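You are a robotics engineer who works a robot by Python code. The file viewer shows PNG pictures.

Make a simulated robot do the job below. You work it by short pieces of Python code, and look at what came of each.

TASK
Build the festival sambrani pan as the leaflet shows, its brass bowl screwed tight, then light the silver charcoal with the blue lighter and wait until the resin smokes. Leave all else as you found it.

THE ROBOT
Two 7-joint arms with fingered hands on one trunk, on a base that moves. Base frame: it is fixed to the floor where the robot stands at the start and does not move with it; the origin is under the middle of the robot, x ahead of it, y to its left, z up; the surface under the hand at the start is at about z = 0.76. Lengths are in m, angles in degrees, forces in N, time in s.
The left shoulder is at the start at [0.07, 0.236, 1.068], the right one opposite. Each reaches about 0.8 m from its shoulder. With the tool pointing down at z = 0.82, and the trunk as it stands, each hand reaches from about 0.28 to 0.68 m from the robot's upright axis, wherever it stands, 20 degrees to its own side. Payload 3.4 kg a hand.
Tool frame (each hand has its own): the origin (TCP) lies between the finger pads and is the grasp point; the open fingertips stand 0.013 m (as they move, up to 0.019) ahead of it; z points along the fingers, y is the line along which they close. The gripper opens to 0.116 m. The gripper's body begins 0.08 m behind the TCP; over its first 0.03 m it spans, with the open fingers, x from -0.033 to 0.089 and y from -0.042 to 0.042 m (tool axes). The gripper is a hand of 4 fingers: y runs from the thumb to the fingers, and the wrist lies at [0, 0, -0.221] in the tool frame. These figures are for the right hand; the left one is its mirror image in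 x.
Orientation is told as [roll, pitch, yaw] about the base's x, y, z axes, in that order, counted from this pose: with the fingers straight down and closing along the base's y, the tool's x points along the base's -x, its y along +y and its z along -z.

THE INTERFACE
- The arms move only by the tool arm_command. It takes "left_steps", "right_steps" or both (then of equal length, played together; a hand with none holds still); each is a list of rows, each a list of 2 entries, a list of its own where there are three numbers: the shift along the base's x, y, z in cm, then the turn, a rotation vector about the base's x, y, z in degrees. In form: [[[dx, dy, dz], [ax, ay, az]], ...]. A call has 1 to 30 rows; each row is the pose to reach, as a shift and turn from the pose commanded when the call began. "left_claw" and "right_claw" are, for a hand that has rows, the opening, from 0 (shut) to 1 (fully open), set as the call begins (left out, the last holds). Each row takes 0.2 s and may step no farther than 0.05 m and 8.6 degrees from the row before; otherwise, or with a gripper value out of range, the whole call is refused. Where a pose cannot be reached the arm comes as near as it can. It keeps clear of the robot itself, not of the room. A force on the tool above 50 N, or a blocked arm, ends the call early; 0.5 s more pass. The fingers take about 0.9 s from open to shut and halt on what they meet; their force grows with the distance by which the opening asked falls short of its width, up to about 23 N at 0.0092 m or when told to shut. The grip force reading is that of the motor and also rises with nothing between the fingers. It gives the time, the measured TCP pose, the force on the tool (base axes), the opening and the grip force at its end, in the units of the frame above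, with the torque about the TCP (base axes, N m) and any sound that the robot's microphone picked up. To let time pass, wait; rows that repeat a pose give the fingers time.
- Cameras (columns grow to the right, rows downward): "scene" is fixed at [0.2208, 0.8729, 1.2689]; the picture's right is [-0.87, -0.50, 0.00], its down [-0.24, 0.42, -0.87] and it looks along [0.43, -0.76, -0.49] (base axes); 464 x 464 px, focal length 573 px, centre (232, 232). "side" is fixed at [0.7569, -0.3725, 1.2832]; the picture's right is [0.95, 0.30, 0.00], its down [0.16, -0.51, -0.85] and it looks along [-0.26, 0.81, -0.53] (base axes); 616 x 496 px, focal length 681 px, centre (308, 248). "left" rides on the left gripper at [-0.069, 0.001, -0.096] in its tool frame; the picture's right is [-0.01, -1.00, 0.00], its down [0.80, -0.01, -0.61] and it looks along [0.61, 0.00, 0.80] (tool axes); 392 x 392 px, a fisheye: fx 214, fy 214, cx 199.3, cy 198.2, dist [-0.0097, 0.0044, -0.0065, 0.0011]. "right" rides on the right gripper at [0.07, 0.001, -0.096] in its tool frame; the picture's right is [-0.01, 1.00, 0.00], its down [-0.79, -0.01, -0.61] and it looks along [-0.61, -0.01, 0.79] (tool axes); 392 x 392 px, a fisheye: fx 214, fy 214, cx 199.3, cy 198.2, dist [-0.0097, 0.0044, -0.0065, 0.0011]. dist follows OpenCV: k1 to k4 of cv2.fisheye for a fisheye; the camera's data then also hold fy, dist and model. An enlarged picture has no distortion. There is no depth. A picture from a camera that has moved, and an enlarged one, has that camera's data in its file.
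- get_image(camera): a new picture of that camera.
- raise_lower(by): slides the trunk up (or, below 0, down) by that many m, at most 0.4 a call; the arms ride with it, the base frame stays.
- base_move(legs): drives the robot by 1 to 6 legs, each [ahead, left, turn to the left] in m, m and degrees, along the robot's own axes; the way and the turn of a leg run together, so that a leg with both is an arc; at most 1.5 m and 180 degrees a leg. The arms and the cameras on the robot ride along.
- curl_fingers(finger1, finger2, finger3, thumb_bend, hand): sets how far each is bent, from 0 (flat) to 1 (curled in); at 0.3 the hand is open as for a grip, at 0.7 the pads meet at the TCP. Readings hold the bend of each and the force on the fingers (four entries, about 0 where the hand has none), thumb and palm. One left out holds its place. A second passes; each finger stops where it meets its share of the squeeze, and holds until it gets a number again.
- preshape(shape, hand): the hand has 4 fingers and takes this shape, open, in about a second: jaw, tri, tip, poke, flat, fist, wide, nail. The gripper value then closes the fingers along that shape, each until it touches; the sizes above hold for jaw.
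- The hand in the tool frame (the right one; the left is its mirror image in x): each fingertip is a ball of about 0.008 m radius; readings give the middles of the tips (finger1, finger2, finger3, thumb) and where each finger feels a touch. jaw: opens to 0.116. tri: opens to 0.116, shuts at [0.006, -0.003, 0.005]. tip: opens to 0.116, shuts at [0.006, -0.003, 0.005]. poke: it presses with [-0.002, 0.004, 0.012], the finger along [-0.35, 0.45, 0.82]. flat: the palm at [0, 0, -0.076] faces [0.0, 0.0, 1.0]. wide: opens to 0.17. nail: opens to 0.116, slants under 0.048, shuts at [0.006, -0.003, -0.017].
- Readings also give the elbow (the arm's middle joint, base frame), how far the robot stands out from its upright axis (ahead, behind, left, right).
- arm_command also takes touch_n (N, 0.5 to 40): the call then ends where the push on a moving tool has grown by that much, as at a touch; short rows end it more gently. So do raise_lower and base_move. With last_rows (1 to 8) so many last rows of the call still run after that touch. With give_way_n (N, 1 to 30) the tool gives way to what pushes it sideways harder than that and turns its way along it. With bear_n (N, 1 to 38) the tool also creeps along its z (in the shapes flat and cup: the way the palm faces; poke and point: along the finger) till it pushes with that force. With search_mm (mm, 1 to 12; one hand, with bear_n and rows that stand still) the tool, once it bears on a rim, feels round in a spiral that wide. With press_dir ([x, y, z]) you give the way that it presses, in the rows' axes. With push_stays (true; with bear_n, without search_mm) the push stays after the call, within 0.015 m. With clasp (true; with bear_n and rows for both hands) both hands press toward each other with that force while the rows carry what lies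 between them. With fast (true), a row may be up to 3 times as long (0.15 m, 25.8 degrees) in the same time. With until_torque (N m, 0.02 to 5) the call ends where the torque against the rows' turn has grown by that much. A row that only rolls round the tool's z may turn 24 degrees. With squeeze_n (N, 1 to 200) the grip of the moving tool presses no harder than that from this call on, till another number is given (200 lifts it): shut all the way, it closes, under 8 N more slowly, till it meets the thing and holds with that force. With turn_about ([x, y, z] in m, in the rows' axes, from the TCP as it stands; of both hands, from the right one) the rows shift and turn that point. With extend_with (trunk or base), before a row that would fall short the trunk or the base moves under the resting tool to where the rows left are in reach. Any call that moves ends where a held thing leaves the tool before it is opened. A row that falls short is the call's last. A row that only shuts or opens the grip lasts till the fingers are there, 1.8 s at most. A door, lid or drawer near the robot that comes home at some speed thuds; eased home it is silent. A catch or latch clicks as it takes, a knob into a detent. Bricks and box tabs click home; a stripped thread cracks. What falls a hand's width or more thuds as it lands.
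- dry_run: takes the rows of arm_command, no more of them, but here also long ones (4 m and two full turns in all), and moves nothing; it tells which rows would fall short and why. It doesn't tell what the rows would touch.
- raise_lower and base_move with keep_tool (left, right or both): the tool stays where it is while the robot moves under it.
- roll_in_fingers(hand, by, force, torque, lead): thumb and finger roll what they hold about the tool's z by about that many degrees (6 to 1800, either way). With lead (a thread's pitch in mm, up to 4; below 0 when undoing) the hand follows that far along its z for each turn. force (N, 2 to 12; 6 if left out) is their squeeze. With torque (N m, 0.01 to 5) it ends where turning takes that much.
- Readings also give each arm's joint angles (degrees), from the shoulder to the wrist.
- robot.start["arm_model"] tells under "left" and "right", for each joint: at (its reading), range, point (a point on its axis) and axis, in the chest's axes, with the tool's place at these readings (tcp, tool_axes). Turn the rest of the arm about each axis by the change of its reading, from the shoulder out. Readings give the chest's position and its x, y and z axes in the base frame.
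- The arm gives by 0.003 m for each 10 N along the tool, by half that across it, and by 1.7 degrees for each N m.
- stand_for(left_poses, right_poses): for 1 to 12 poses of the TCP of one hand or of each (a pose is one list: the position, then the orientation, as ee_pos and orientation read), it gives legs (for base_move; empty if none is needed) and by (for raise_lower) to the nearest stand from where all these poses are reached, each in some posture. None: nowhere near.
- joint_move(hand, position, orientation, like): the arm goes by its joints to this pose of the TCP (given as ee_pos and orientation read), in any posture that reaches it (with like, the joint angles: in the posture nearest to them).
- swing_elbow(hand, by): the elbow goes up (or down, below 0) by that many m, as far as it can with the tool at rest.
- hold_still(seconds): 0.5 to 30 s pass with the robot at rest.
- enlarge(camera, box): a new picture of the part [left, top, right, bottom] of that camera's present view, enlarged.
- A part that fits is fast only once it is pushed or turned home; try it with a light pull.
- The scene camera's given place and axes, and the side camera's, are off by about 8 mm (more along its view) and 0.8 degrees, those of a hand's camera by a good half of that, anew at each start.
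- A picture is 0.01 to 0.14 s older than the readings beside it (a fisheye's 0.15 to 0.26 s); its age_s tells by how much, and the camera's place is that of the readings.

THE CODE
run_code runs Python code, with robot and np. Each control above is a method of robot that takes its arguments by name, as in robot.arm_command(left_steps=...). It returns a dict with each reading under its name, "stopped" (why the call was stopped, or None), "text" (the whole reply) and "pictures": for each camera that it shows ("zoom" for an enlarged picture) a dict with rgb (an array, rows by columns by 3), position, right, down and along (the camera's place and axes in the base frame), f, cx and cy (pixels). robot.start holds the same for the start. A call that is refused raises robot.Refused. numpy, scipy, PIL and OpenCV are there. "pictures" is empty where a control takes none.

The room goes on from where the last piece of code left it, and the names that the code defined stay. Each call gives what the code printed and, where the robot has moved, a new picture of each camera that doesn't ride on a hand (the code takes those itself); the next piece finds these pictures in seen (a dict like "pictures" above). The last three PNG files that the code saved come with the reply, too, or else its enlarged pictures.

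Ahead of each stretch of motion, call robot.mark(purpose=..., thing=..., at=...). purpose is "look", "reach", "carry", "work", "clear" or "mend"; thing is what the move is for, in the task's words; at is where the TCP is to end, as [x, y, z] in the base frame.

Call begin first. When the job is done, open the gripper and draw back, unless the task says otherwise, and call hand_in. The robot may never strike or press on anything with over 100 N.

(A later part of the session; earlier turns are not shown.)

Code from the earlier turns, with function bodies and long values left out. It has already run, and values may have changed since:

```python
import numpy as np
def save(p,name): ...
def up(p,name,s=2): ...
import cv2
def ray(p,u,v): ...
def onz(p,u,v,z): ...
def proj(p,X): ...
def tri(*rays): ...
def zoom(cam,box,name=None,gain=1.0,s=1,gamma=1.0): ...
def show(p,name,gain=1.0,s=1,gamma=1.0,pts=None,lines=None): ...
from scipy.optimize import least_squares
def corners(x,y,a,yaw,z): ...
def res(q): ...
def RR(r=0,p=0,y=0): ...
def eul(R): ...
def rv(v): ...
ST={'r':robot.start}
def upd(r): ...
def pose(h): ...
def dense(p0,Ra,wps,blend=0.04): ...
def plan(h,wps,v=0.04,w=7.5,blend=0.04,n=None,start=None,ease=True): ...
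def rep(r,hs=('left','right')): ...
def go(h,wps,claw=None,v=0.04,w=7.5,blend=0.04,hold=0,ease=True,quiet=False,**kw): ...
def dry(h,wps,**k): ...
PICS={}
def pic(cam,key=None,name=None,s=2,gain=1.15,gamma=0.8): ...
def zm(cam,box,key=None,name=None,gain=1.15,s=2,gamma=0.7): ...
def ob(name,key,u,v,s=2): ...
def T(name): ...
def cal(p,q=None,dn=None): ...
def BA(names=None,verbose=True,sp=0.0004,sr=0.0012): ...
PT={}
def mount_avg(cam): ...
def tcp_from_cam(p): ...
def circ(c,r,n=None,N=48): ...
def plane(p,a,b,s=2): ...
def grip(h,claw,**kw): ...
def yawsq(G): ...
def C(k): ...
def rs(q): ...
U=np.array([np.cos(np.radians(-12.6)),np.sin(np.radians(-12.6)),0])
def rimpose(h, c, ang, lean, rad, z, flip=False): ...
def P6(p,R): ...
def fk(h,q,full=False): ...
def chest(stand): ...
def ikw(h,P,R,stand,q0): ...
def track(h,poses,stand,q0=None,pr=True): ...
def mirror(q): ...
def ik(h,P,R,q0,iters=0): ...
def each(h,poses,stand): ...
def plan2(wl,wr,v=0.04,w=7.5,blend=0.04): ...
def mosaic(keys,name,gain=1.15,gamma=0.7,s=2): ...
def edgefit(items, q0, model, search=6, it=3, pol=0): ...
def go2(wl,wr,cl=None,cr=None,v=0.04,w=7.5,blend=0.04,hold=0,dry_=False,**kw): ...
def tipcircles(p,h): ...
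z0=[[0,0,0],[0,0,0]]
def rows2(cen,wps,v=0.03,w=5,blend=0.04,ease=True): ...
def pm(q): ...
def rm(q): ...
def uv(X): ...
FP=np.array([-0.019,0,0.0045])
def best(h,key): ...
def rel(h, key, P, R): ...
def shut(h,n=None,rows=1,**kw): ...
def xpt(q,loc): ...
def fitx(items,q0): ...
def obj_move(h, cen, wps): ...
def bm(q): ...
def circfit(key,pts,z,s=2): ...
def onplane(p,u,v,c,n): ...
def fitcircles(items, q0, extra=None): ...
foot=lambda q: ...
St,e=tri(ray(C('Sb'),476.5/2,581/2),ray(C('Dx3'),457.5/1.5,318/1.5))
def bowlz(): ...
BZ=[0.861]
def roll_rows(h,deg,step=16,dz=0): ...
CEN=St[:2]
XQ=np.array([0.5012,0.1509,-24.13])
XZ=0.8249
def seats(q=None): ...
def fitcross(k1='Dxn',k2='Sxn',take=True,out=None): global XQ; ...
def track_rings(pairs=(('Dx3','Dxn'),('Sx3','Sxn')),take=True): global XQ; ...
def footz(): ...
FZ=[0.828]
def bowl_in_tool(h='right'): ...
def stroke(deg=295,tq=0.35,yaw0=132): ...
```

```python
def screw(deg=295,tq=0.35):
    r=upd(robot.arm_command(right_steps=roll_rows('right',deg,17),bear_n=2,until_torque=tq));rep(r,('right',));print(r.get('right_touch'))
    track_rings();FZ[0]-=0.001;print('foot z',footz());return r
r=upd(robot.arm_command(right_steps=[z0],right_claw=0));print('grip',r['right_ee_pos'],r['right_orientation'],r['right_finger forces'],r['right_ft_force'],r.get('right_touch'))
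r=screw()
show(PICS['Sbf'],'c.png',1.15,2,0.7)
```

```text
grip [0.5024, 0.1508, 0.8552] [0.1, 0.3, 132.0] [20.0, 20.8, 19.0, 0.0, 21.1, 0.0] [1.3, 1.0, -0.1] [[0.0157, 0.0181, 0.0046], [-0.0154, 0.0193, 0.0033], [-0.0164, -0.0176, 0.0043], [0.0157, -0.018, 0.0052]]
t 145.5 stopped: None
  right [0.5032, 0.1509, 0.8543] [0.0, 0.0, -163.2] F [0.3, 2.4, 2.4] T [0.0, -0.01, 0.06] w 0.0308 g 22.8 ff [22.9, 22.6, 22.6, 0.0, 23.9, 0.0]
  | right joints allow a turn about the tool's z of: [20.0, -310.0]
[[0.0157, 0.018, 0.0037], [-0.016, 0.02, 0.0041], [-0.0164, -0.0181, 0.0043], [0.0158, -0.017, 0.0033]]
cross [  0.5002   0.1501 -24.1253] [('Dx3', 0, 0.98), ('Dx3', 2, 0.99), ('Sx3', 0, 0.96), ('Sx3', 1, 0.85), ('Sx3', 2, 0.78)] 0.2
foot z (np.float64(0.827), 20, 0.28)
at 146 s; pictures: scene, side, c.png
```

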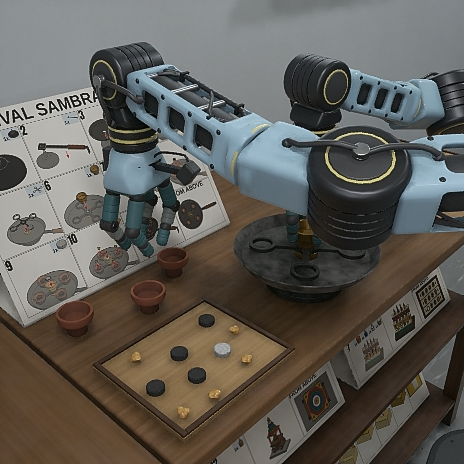

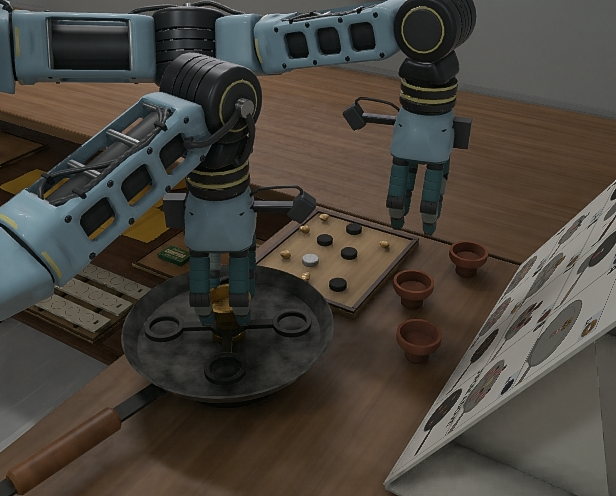

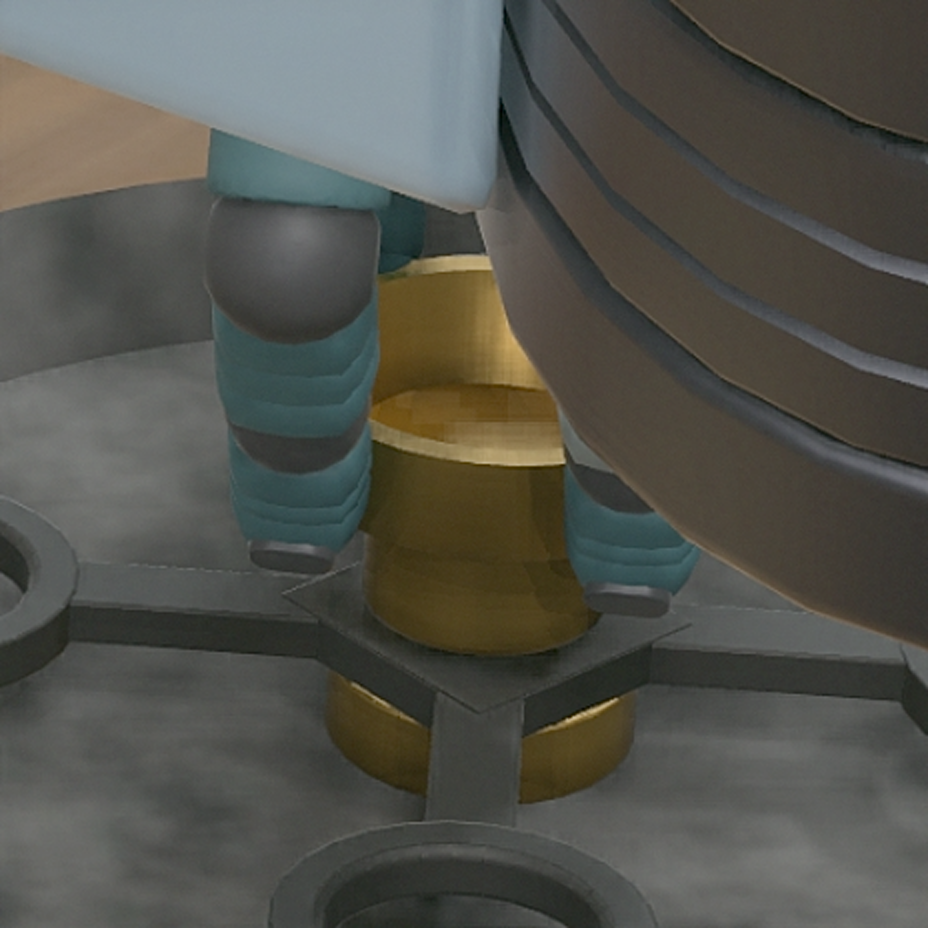

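```python
def windback(back=295,dz=-0.0005):
    rows=[z0,z0]+roll_rows('right',-back,23,dz)
    r=upd(robot.arm_command(right_steps=rows,right_claw=0.45))
    r=upd(robot.arm_command(right_steps=[z0],right_claw=0));print('grip',r['right_ee_pos'],r['right_orientation'],r['right_finger forces'],r['right_ft_force'],r.get('right_touch'));return r
windback();r=screw()
show(PICS['Sbf'],'c.png',1.15,2,0.7)
```

```text
grip [0.5015, 0.1502, 0.8501] [0.0, -0.2, 131.8] [16.2, 15.7, 15.8, 0.0, 14.9, 0.0] [-0.1, 0.5, -3.3] [[0.0161, 0.0179, 0.0019], [-0.0157, 0.0184, 0.002], [-0.0156, -0.0182, 0.0022], [0.0166, -0.0175, 0.002]]
t 156.9 stopped: None
  right [0.5011, 0.1485, 0.8336] [-0.2, 0.0, -163.3] F [-3.9, -2.5, -4.3] T [-0.01, -0.09, 0.04] w 0.0227 g 23.4 ff [17.6, 16.8, 20.4, 0.0, 15.0, 0.0]
  | right joints allow a turn about the tool's z of: [0.0, -310.0]
[[0.0154, 0.015, -0.0108], [-0.0169, 0.0144, -0.0102], [-0.0158, -0.0171, -0.0101], [0.0168, -0.0163, -0.0094]]
cross [  0.5002   0.1501 -24.1687] [('Dx3', 0, 0.98), ('Dx3', 2, 0.99), ('Sx3', 0, 0.96), ('Sx3', 1, 0.81), ('Sx3', 2, 0.78)] 0.1
foot z (np.float64(0.826), 16, 0.32)
at 157 s; pictures: scene, side, c.png
```

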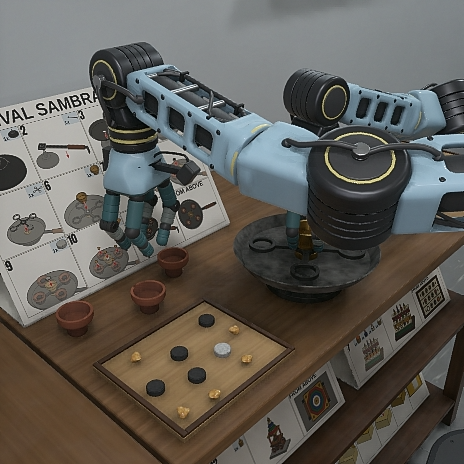

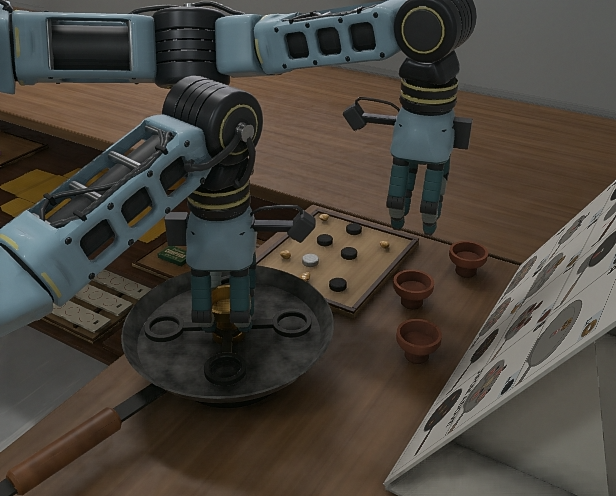

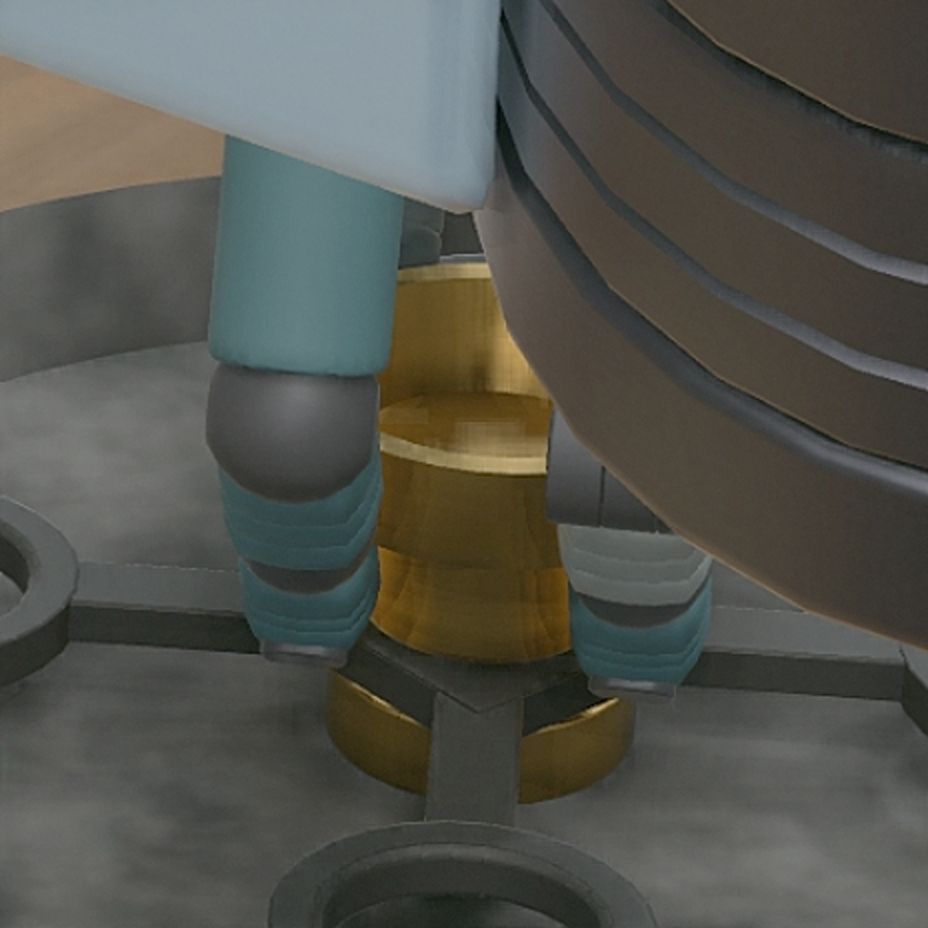

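```python
print(ST['r']['right_fingertips'])
p,R=pose('right')
robot.mark(purpose='mend',thing='brass bowl',at=[0.502,0.150,0.8555])
d=(np.array([0.5022,0.1503,0.8555])-p)*100
rows=[z0,z0]+[[[float(x) for x in d*s],[0,0,0]] for s in (0.25,0.6,0.9,1.0)]+[[[float(x) for x in d],w] for _,w in roll_rows('right',-295,23)]
r=upd(robot.arm_command(right_steps=rows,right_claw=0.47));rep(r,('right',))
off,n,e=bowl_in_tool();print(off,n,e);show(PICS['hb'],'a.png',1.15,2,0.7)
track_rings();print(footz());show(PICS['Dxn'],'b.png',1.15,1.5,0.7)
```

```text
[[0.0189, 0.0108, 0.0013], [-0.0192, 0.0119, 0.0004], [-0.019, -0.0125, 0.0013], [0.0192, -0.0122, 0.0009]]
t 163.8 stopped: None
  right [0.5031, 0.1523, 0.8553] [0.1, -0.2, 131.7] F [0.7, 0.4, 1.0] T [-0.01, 0.0, -0.04] w 0.0542 g 0.1 ff [0.0, 0.0, 0.0, 0.0, 0.1, 0.0]
  | right joints allow a turn about the tool's z of: [320.0, -20.0]
[-0.0009 -0.0016  0.0009] 141 0.4056599625412303
cross [  0.5002   0.1501 -24.1779] [('Dx3', 0, 0.92), ('Dx3', 2, 0.99), ('Sx3', 0, 0.93), ('Sx3', 1, 0.88), ('Sx3', 2, 0.79)] 0.2
(np.float64(0.8267), 10, 0.26)
at 164 s; pictures: scene, side, a.png, b.png
```

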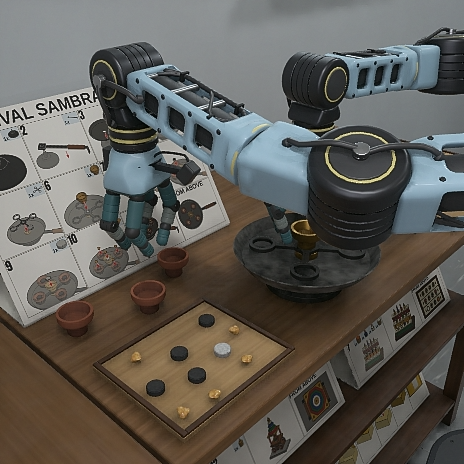

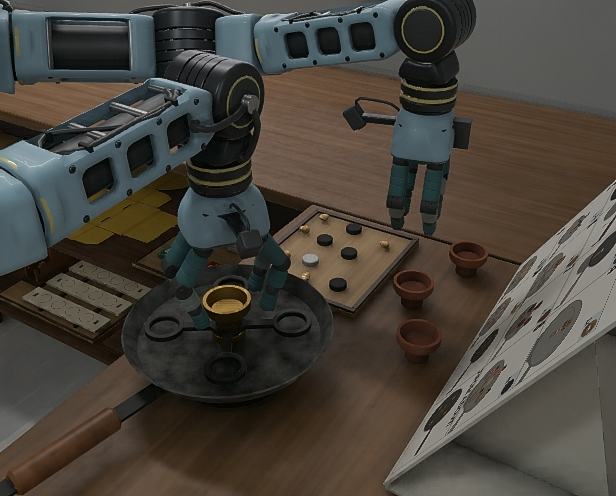

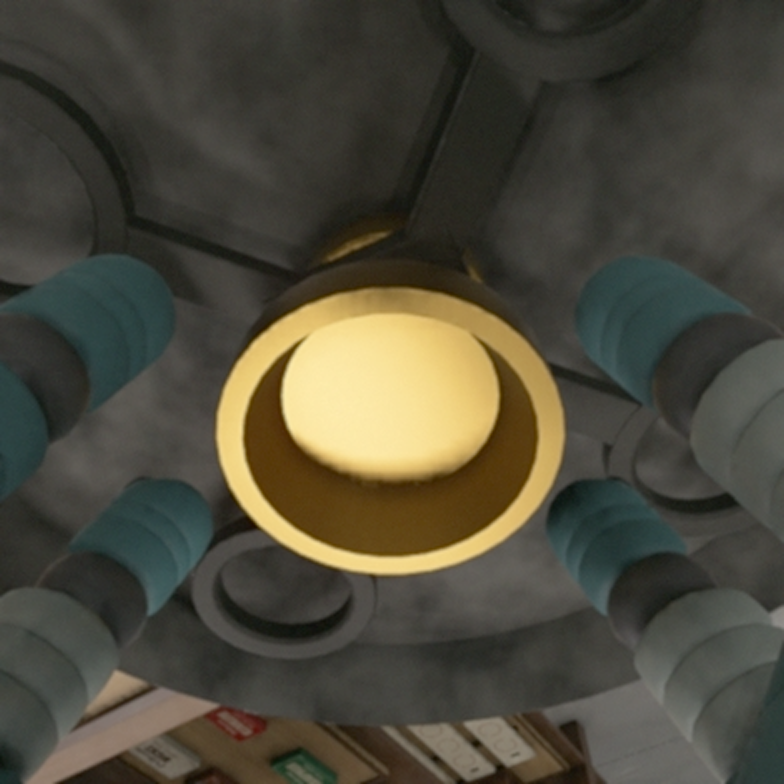

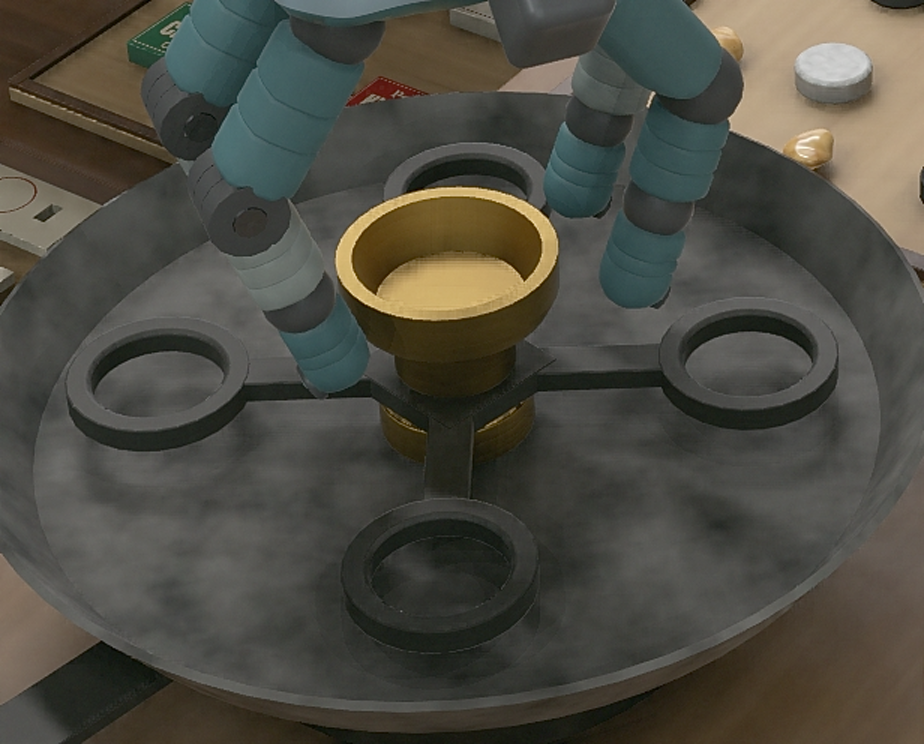

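```python
FZ[0]=0.826
robot.mark(purpose='work',thing='brass bowl',at=[0.502,0.150,0.853])
s_=[[-0.09,-0.16,-0.1],[0,0,0]]
r=upd(robot.arm_command(right_steps=[s_]*7,right_claw=0));print('grip',r['right_ee_pos'],r['right_finger forces'],r['right_ft_force'],r.get('right_touch'))
def screw(deg=295,tq=0.3,step=15):
    r=upd(robot.arm_command(right_steps=roll_rows('right',deg,step,-0.00125*deg/360),until_torque=tq));rep(r,('right',));print(r.get('right_touch'),r['right_joint angles'])
    track_rings();FZ[0]=max(0.825,FZ[0]-0.001);print('foot z',footz());return r
r=screw(305)
show(PICS['Sbf'],'c.png',1.15,2,0.7)
```

```text
grip [0.5024, 0.1491, 0.8566] [14.7, 14.7, 15.6, 0.0, 13.9, 0.0] [-0.1, 0.1, -0.1] [[0.0155, 0.0192, 0.0042], [-0.0152, 0.0194, 0.0044], [-0.0166, -0.0174, 0.0039], [0.0163, -0.0173, 0.0031]]
t 170.5 stopped: None
  right [0.5022, 0.151, 0.854] [0.0, -0.3, -173.1] F [-2.8, 1.3, 0.4] T [-0.05, 0.02, 0.14] w 0.0311 g 23.2 ff [22.0, 21.8, 25.1, 0.0, 21.9, 0.0]
  | right joints allow a turn about the tool's z of: [20.0, -320.0]
[[0.0154, 0.0171, 0.0041], [-0.0145, 0.0192, 0.0043], [-0.0158, -0.0187, 0.0047], [0.0168, -0.0176, 0.003]] [81.0, -17.2, -74.8, 57.5, 72.9, -100.0, 155.1]
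cross [  0.5006   0.1502 -27.1039] [('Dx3', 0, 0.94), ('Dx3', 2, 0.96), ('Sx3', 0, 0.94), ('Sx3', 1, 0.85), ('Sx3', 2, 0.85)] 0.6
foot z (np.float64(0.825), 18, 0.39)
at 171 s; pictures: scene, side, c.png
```

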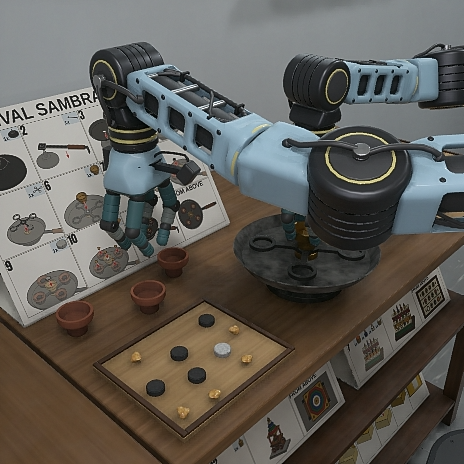

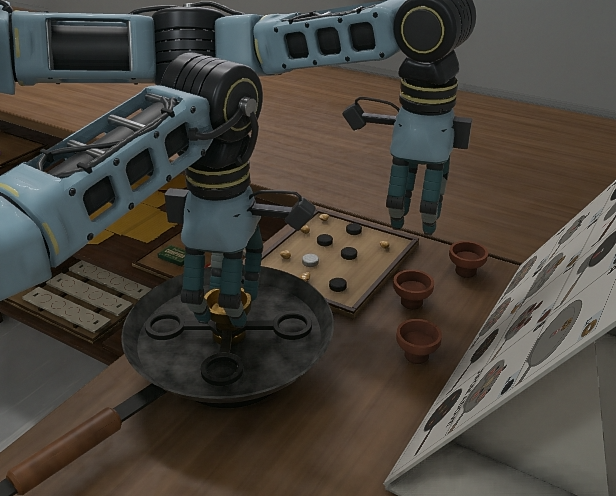

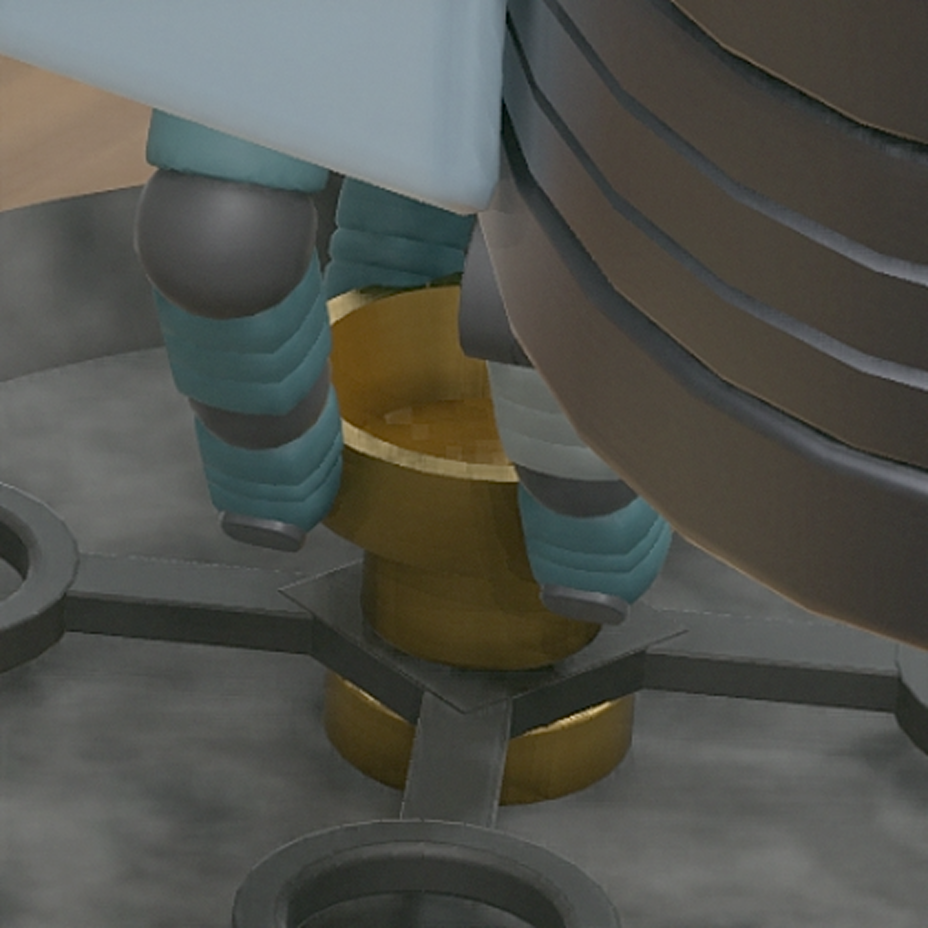

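```python
def handle_yaw():
    zm('side',[0,370,180,496],'Dhd');return PICS['Dhd']
handle_yaw();PICS['Dhd0']=PICS['Dhd']
r=windback(140,dz=0.0005)
r=upd(robot.arm_command(right_steps=roll_rows('right',30,3),until_torque=0.5));rep(r,('right',))
track_rings();print(footz());handle_yaw();mosaic(['Dhd0','Dhd'],'a.png',s=1)
```

```text
grip [0.5014, 0.148, 0.8545] [-0.7, 0.6, -32.9] [14.7, 14.0, 14.3, 0.0, 15.3, 0.0] [-1.3, -2.2, -0.7] [[0.0164, 0.0188, 0.0037], [-0.0161, 0.0171, 0.0041], [-0.0154, -0.0167, 0.0037], [0.0156, -0.018, 0.0038]]
t 178.4 stopped: None
  right [0.5011, 0.1479, 0.8544] [-0.8, 0.3, -62.3] F [-2.6, -2.9, -0.1] T [0.03, -0.04, 0.25] w 0.0314 g 22.8 ff [22.6, 19.9, 22.8, 0.0, 21.8, 0.0]
  | right joints allow a turn about the tool's z of: [130.0, -210.0]
cross [  0.5007   0.1502 -27.7841] [('Dx3', 0, 0.91), ('Dx3', 2, 0.95), ('Sx3', 0, 0.9), ('Sx3', 1, 0.83), ('Sx3', 2, 0.94)] 0.6
(np.float64(0.8249), 21, 0.43)
at 178 s; pictures: scene, side, a.png
```

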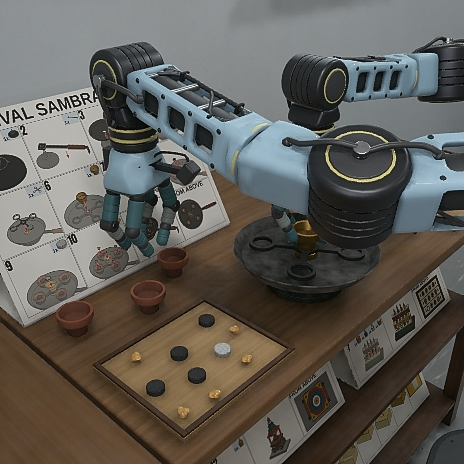

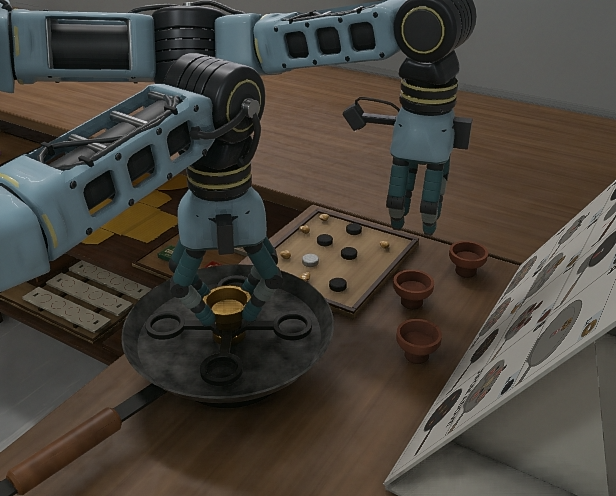

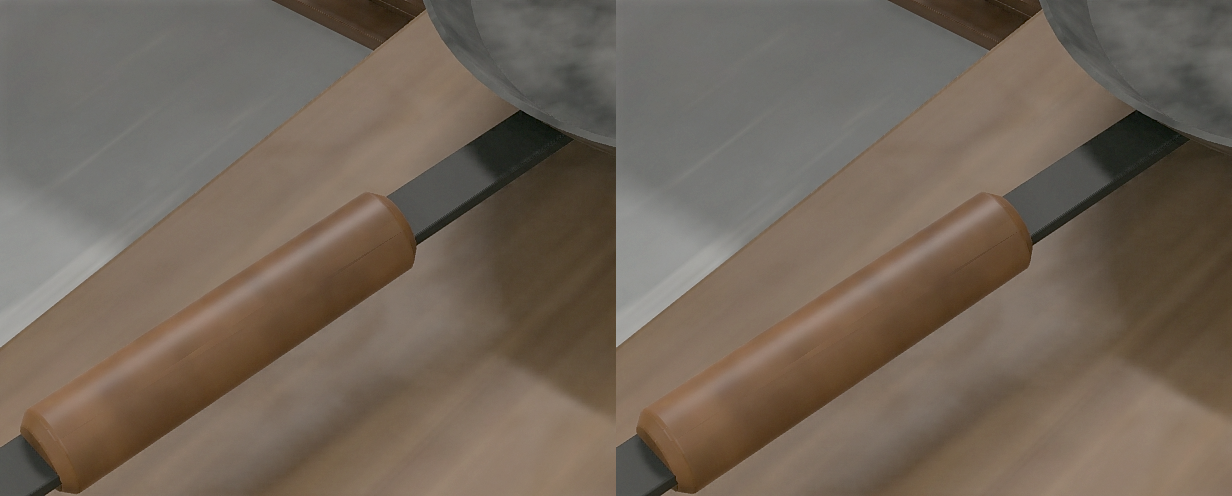

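```python
r=upd(robot.arm_command(right_steps=roll_rows('right',45,3),until_torque=0.4));rep(r,('right',))
track_rings();handle_yaw();mosaic(['Dhd0','Dhd'],'a.png',s=1)
```

```text
t 184.1 stopped: stopped in row 16 (right hand): the torque grew by the amount asked; the commanded pose is now the measured one
  right [0.5013, 0.15, 0.8542] [-0.9, -0.2, -103.9] F [-3.2, 0.0, 0.0] T [0.1, 0.02, 0.41] w 0.0315 g 22.9 ff [25.4, 20.2, 28.5, 0.0, 23.7, 0.0]
  | right joints allow a turn about the tool's z of: [90.0, -250.0]
  | stopped in row 16 (right hand): the torque grew by the amount asked; the commanded pose is now the measured one
cross [  0.5002   0.1516 -30.4283] [('Dx3', 0, 0.92), ('Dx3', 2, 0.92), ('Sx3', 0, 0.91), ('Sx3', 1, 0.78), ('Sx3', 2, 0.87)] 1.0
at 184 s; pictures: scene, side, a.png
```

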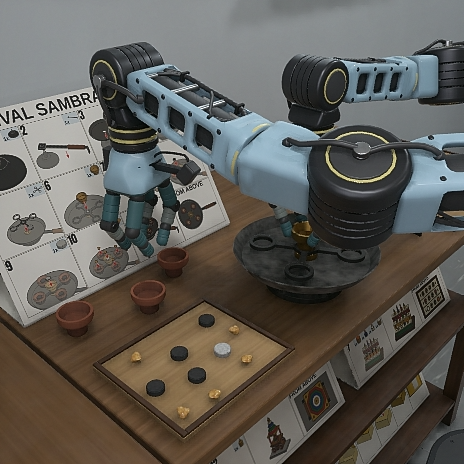

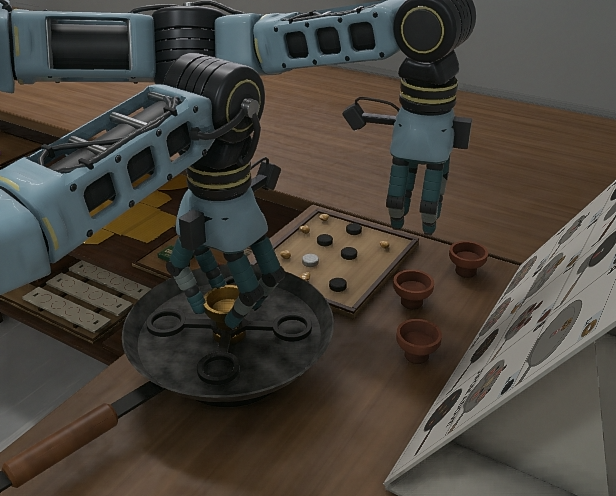

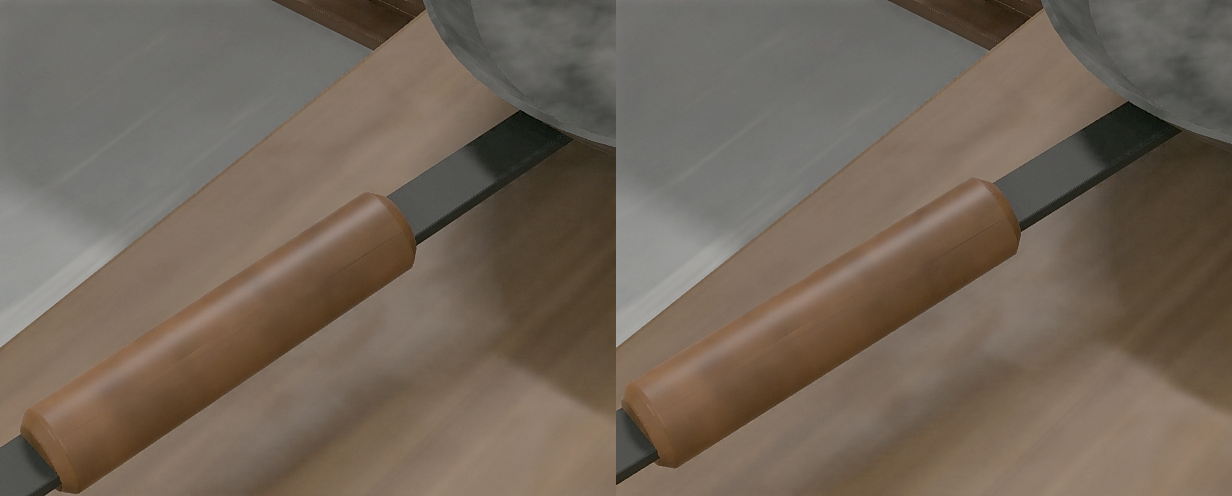

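```python
zt=pose('right')[1][:,2]
r=upd(robot.arm_command(right_steps=[[[0,0,-0.15],[0,0,0]],[[0,0,-0.3],[0,0,0]],[[0,0,-0.42],[0,0,0]]]));rep(r,('right',));print(r.get('right_touch'))
y0=r['right_orientation'][2];x0=XQ[2]
if r['right_ft_force'][2]<25:
    r=upd(robot.arm_command(right_steps=[[[0,0,0],[float(a) for a in zt*1.2*(i+1)]] for i in range(10)],until_torque=max(0.2,0.9-r['right_torque'][2])));rep(r,('right',));print(r.get('right_touch'))
track_rings();print('hand turned',r['right_orientation'][2]-y0,'stand',XQ[2]-x0);handle_yaw();mosaic(['Dhd0','Dhd'],'a.png',s=1)
```

```text
t 185.4 stopped: None
  right [0.5013, 0.15, 0.8538] [-0.8, -0.2, -104.0] F [-2.1, 0.8, 9.1] T [-0.01, 0.0, 0.44] w 0.0315 g 23.2 ff [26.5, 21.0, 29.2, 0.1, 23.9, 0.0]
  | right joints allow a turn about the tool's z of: [90.0, -250.0]
[[0.0154, 0.0179, 0.0039], [-0.0161, 0.0178, 0.0044], [-0.0156, -0.018, 0.004], [0.0158, -0.0189, 0.0038]]
t 188.9 stopped: None
  right [0.501, 0.15, 0.8537] [-0.5, -0.5, -115.1] F [-0.9, 0.0, 8.7] T [0.11, 0.01, 0.84] w 0.0316 g 23.9 ff [31.4, 21.2, 32.9, 0.0, 23.9, 0.0]
  | right joints allow a turn about the tool's z of: [70.0, -270.0]
[[0.0159, 0.0179, 0.0039], [-0.0167, 0.0175, 0.0043], [-0.016, -0.0172, 0.0037], [0.0159, -0.0193, 0.0041]]
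cross [  0.5001   0.1516 -30.6275] [('Dx3', 0, 0.92), ('Dx3', 2, 0.91), ('Sx3', 0, 0.9), ('Sx3', 1, 0.76), ('Sx3', 2, 0.84)] 1.1
hand turned -11.099999999999994 stand -0.1991844256594817
at 189 s; pictures: scene, side, a.png
```

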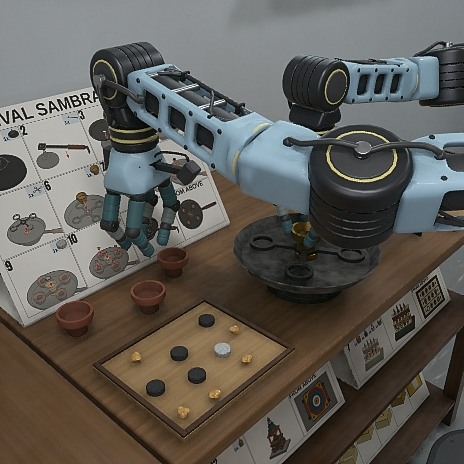

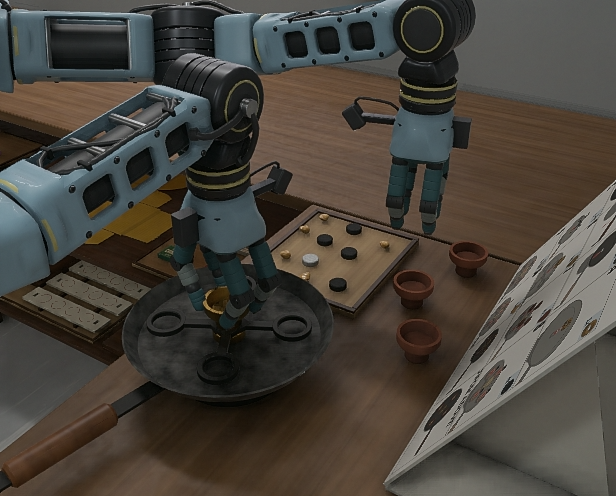

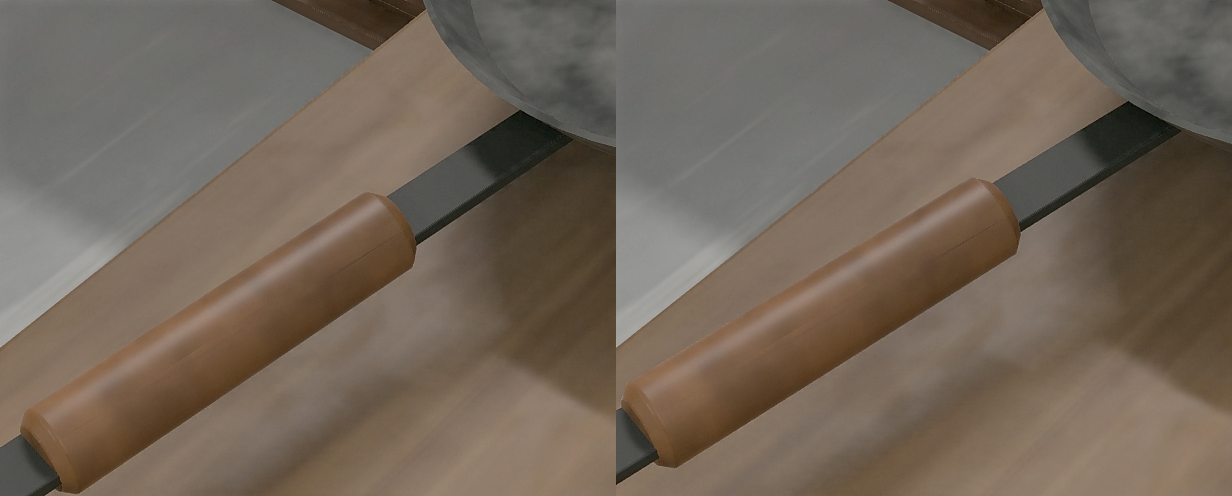

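```python
CUP={}
for n in ('cupA','cupB','cupC'):
    q,m,e=edgefit([('Scups',None),('Dcups',None)],[*PT[n],0.0248,0.0213],bm,search=3,it=4);CUP[n]=q;print(n,q,m,e)
q,m,e=edgefit([('Span',None),('l2pan',None),('r6cup',None),('r5cup',None)],[*PT['cupD'],0.0248,0.0213],bm,search=6,it=4);CUP['cupD']=q;print(q,m,e)
q=CUP['cupA'];L=bm(q)+[circ([q[0],q[1],q[2]-0.009],q[3]),circ([q[0],q[1],0.7605],0.0135),circ([q[0],q[1],q[2]-0.0128],0.0169)]
show(C('Dcups'),'a.png',1.2,2,0.7,lines=L)
stand=(0.0588,0,0,1.063)
NPr=np.array([0.019,0,0.0045]);NPl=np.array([-0.019,0,0.0045])
def Rl(yaw,pitch=0): return rv([0,0,yaw])@rv([0,pitch,0])@RR(0,0,180)   # left: camera on the side opposite to azimuth 'yaw'
for z in (1.063,1.02):
    st=(0.0588,0,0,z)
    each('right',[(CUP['cupD'][:3]+[0,0,dz]-RR(0,pt,-10)@NPr,RR(0,pt,-10)) for pt,dz in((-25,-0.005),(-25,0.04),(-30,0.04))],st)
    each('left',[(CUP['cupC'][:3]+[0,0,dz]-Rl(15,pt)@NPl,Rl(15,pt)) for pt,dz in((-20,-0.005),(-20,0.04))]+[(CUP['cupA'][:3],Rl(0)),(CUP['cupB'][:3],Rl(0))],st)
print(seats())
```

```text
cupA [0.693  0.2323 0.7955 0.0249 0.0214] 181 0.29309511983864894
cupB [0.6689 0.3316 0.7943 0.025  0.0215] 131 0.19716526011387073
cupC [0.7262 0.4206 0.7957 0.025  0.0214] 183 0.4560798068336122
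[ 0.7959 -0.2672  0.7925  0.0246  0.0231] 236 0.7384826455700564
    right [ 0.811 -0.27   0.8  ] [ 82.   8. -75.  11.  68. -60. -74.] err 0.0077 1.3 elbow [ 0.4  -0.24  1.03]
    right [ 0.811 -0.27   0.845] [ 86.   8. -75.  11.  69. -64. -75.] err 0.0056 1.0 elbow [ 0.41 -0.24  1.05]
    right [ 0.81  -0.27   0.846] [ 83.  17. -76.  31.  64. -64. -64.] err 0.0000 0.0 elbow [ 0.4  -0.29  1.04]
    left [0.742 0.425 0.801] [ 77.  35. -70.  36.  69. -70. -75.] err 0.0000 0.0 elbow [0.37 0.37 1.02]
    left [0.742 0.425 0.846] [ 82.  36. -69.  38.  68. -75. -75.] err 0.0000 0.0 elbow [0.37 0.38 1.04]
    left [0.693 0.232 0.796] [ 79.  19. -72.  38.  72. -91. -72.] err 0.0000 0.0 elbow [0.4  0.3  1.02]
    left [0.669 0.332 0.794] [ 75.  34. -68.  49.  72. -92. -78.] err 0.0000 0.0 elbow [0.37 0.37 1.01]
    right [ 0.811 -0.27   0.8  ] [ 86.   8. -75.  11.  69. -64. -75.] err 0.0056 1.0 elbow [ 0.41 -0.24  1.01]
    right [ 0.811 -0.27   0.845] [ 91.   7. -74.  11.  68. -68. -76.] err 0.0056 1.0 elbow [ 0.41 -0.24  1.03]
    right [ 0.81  -0.27   0.846] [ 87.  18. -75.  32.  64. -68. -65.] err 0.0000 0.0 elbow [ 0.4  -0.29  1.02]
    left [0.742 0.425 0.801] [ 81.  36. -69.  38.  68. -75. -75.] err 0.0000 0.0 elbow [0.37 0.38 1.  ]
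    left [0.742 0.425 0.846] [ 86.  36. -69.  37.  68. -80. -75.] err 0.0000 0.0 elbow [0.37 0.38 1.02]
    left [0.693 0.232 0.796] [ 83.  19. -70.  40.  72. -95. -72.] err 0.0000 0.0 elbow [0.4 0.3 1. ]
    left [0.669 0.332 0.794] [ 79.  35. -67.  50.  73. -97. -77.] err 0.0000 0.0 elbow [0.37 0.37 0.99]
[array([0.566 , 0.1685, 0.8249]), array([0.4832, 0.2175, 0.8249]), array([0.4342, 0.1348, 0.8249]), array([0.517 , 0.0858, 0.8249])]
at 189 s; pictures: a.png
```

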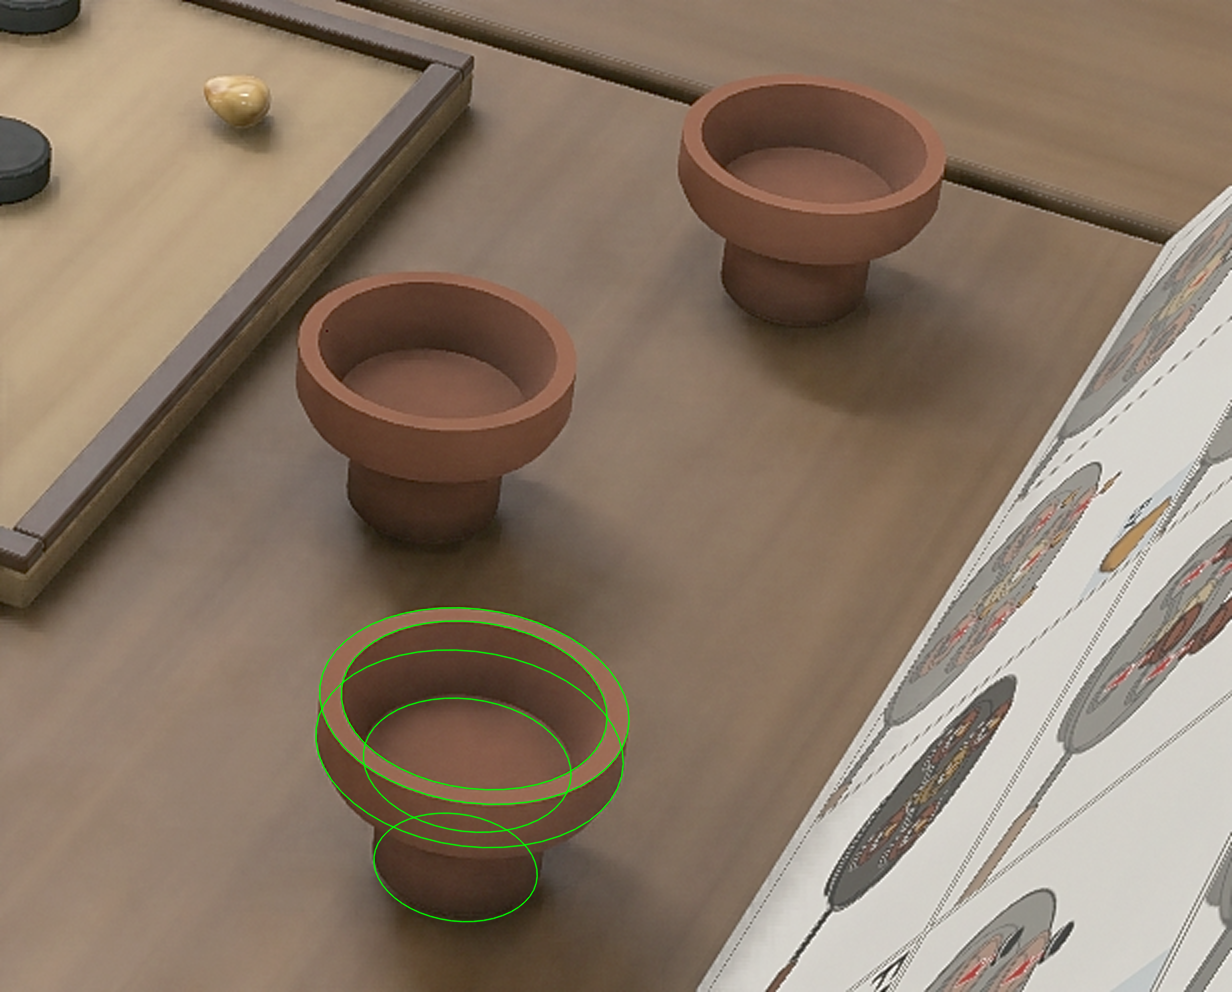

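```python
rp,rR=pose('right')
robot.mark(purpose='clear',thing='brass bowl',at=list(map(float,rp+[0,0,0.05])))
r=upd(robot.arm_command(right_steps=[[[0,0,0.2],[0,0,0]]]*3,right_claw=0.53));rep(r,('right',))
rp,rR=pose('right')
RD=RR(0,-31,-8);gD=np.array([0.7945,-0.2668,0.7875])-RD@NPr
RB=Rl(5);gB=np.array([0.6695,0.3318,0.7925])
wr=[(rp+[0,0,0.05],rR),(np.array([0.62,-0.10,0.90]),RR(0,-15,-55)),(gD+[-0.004,0,0.04],RD)]
wl=[(gB+[0,0,0.04],RB)]
d_=go2(wl,wr,dry_=True,w=8)
rows=plan('right',wr+[(gD,RD)],w=8);print(robot.dry_run(right_steps=rows)['text'])
```

```text
t 190.2 stopped: None
  right [0.5014, 0.1491, 0.8516] [-0.6, -0.7, -116.7] F [-0.8, -0.1, 0.2] T [-0.01, 0.0, -0.04] w 0.0621 g 0.1 ff [0.0, 0.1, 0.1, 0.0, 0.1, 0.1]
  | right joints allow a turn about the tool's z of: [70.0, -270.0]
17 every row is in reach
left fingertips at the last pose, as now bent (base frame): [[0.652, 0.313, 0.829], [0.69, 0.317, 0.828], [0.687, 0.348, 0.829], [0.649, 0.345, 0.829]]
right fingertips at the last pose, as now bent (base frame): [[0.795, -0.227, 0.828], [0.828, -0.232, 0.847], [0.818, -0.309, 0.847], [0.785, -0.305, 0.829]]
every row is in reach
right fingertips at the last pose, as now bent (base frame): [[0.799, -0.227, 0.788], [0.832, -0.232, 0.807], [0.822, -0.309, 0.807], [0.789, -0.305, 0.789]]
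at 190 s; pictures: scene, side
```

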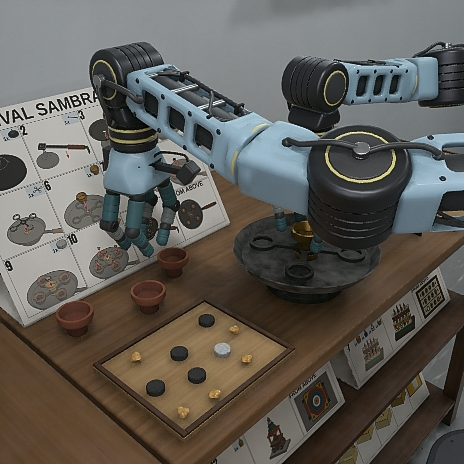

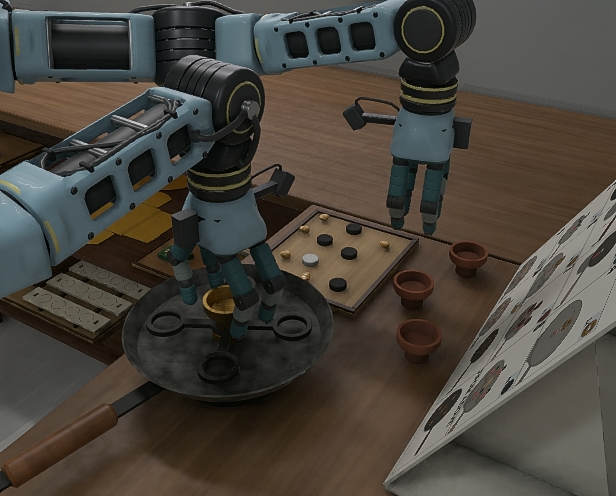

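```python
w_=[(onz(C('r11'),u/2,v/2,0.0)@U).round(3) for u,v in [(515,348),(474,545)]];print('wall u',w_,'table back',onz(C('Span'),640/2,185/2,0.76)@U,'finger u',np.array([0.84,-0.309,0])@U)
if min(w_)>0.9:
    robot.mark(purpose='reach',thing='clay cups',at=list(map(float,gD)))
    r=go2(wl,wr,0.48,0.55,w=8,hold=1)
    zm('left',[130,90,260,220],'lB','a.png');zm('right',[135,90,265,220],'rD','b.png');pic('right','r30','c.png')
```

```text
wall u [np.float64(0.863), np.float64(0.862)] table back 0.8696322778756199 finger u 0.8871763416200794
at 190 s; pictures: none, as the robot has not moved
```

```python
RD=RR(0,60,167.4);gD=np.array([0.7940,-0.2667,0.7875])-RD@FP
rp,rR=pose('right')
wr=[(rp+[0,0,0.05],rR),(np.array([0.62,-0.10,0.91]),RR(0,30,-160)),(gD+[-0.012,0.003,0.04],RD)]
d_=go2(wl,wr,dry_=True,w=8)
rows=plan('right',wr+[(gD,RD)],w=8);print(robot.dry_run(right_steps=rows)['text'])
s3=seats()[3];RD2=RR(0,60,-112)
rows=plan('right',wr+[(gD,RD),(gD+[-0.02,0,0.09],RD),(s3+[0,0,0.06]-RD2@FP,RD2),(s3+[0,0,0.014]-RD2@FP,RD2)],w=16,v=0.08);print(len(rows),robot.dry_run(right_steps=rows)['text'])
track('right',[(gD,RD),(s3+[0,0,0.014]-RD2@FP,RD2)],stand);
```

```text
16 every row is in reach
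left fingertips at the last pose, as now bent (base frame): [[0.652, 0.313, 0.829], [0.69, 0.317, 0.828], [0.687, 0.348, 0.829], [0.649, 0.345, 0.829]]
right fingertips at the last pose, as now bent (base frame): [[0.792, -0.304, 0.861], [0.773, -0.299, 0.828], [0.791, -0.224, 0.827], [0.808, -0.227, 0.86]]
every row is in reach
right fingertips at the last pose, as now bent (base frame): [[0.804, -0.307, 0.821], [0.785, -0.302, 0.788], [0.803, -0.227, 0.787], [0.82, -0.23, 0.82]]
16 every row is in reach
right fingertips at the last pose, as now bent (base frame): [[0.56, 0.09, 0.872], [0.552, 0.073, 0.839], [0.481, 0.102, 0.839], [0.487, 0.119, 0.871]]
    right [ 0.799 -0.268  0.806] [ 67.  36. -80.  71.  16. -49. 165.] err 0.0000 0.0 elbow [ 0.35 -0.37  0.97]
    right [0.519 0.091 0.858] [ 53.  34. -69. 114.  56. -41.  96.] err 0.0000 0.0 elbow [ 0.33 -0.37  0.93]
at 190 s; pictures: scene, side
```

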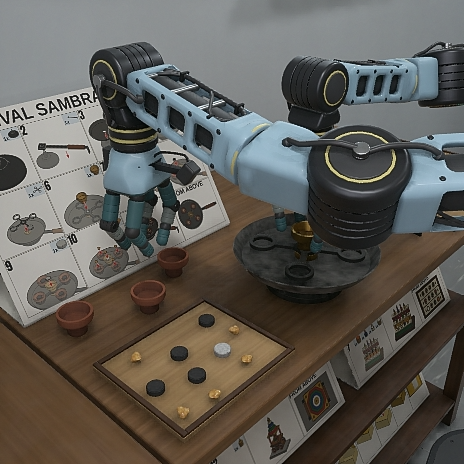

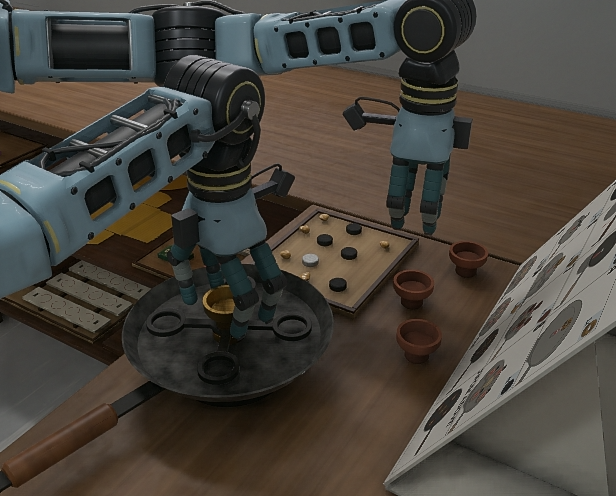

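```python
robot.mark(purpose='reach',thing='clay cups',at=list(map(float,gD)))
r=go2(wl,wr,0.48,0.55,w=8,hold=1);print(r['right_joint angles'],r['right_elbow'])
zm('left',[130,90,260,220],'lB','a.png');zm('right',[130,130,270,270],'rD','b.png');pic('right','r30','c.png');
```

```text
t 195.1 stopped: None
  left [0.6712, 0.3301, 0.8335] [0.1, 0.1, -175.1] F [0.3, 0.0, -0.3] T [-0.02, 0.0, 0.02] w 0.0549 g 0.1 ff [0.1, 0.1, 0.0, 0.1, 0.0, 0.1]
  right [0.7876, -0.2649, 0.8454] [0.1, 60.2, 167.8] F [0.4, 0.6, -0.1] T [-0.01, 0.02, 0.0] w 0.0626 g 0.0 ff [0.1, 0.0, 0.1, 0.0, 0.0, 0.0]
  | left joints allow a turn about the tool's z of: [100.0, -250.0]
  | right joints allow a turn about the tool's z of: [80.0, -360.0]
[62.8, 38.6, -68.5, 80.0, 15.3, -55.7, 157.5] [0.3397, -0.3865, 0.9686]
at 195 s; pictures: scene, side, a.png, b.png, c.png
```

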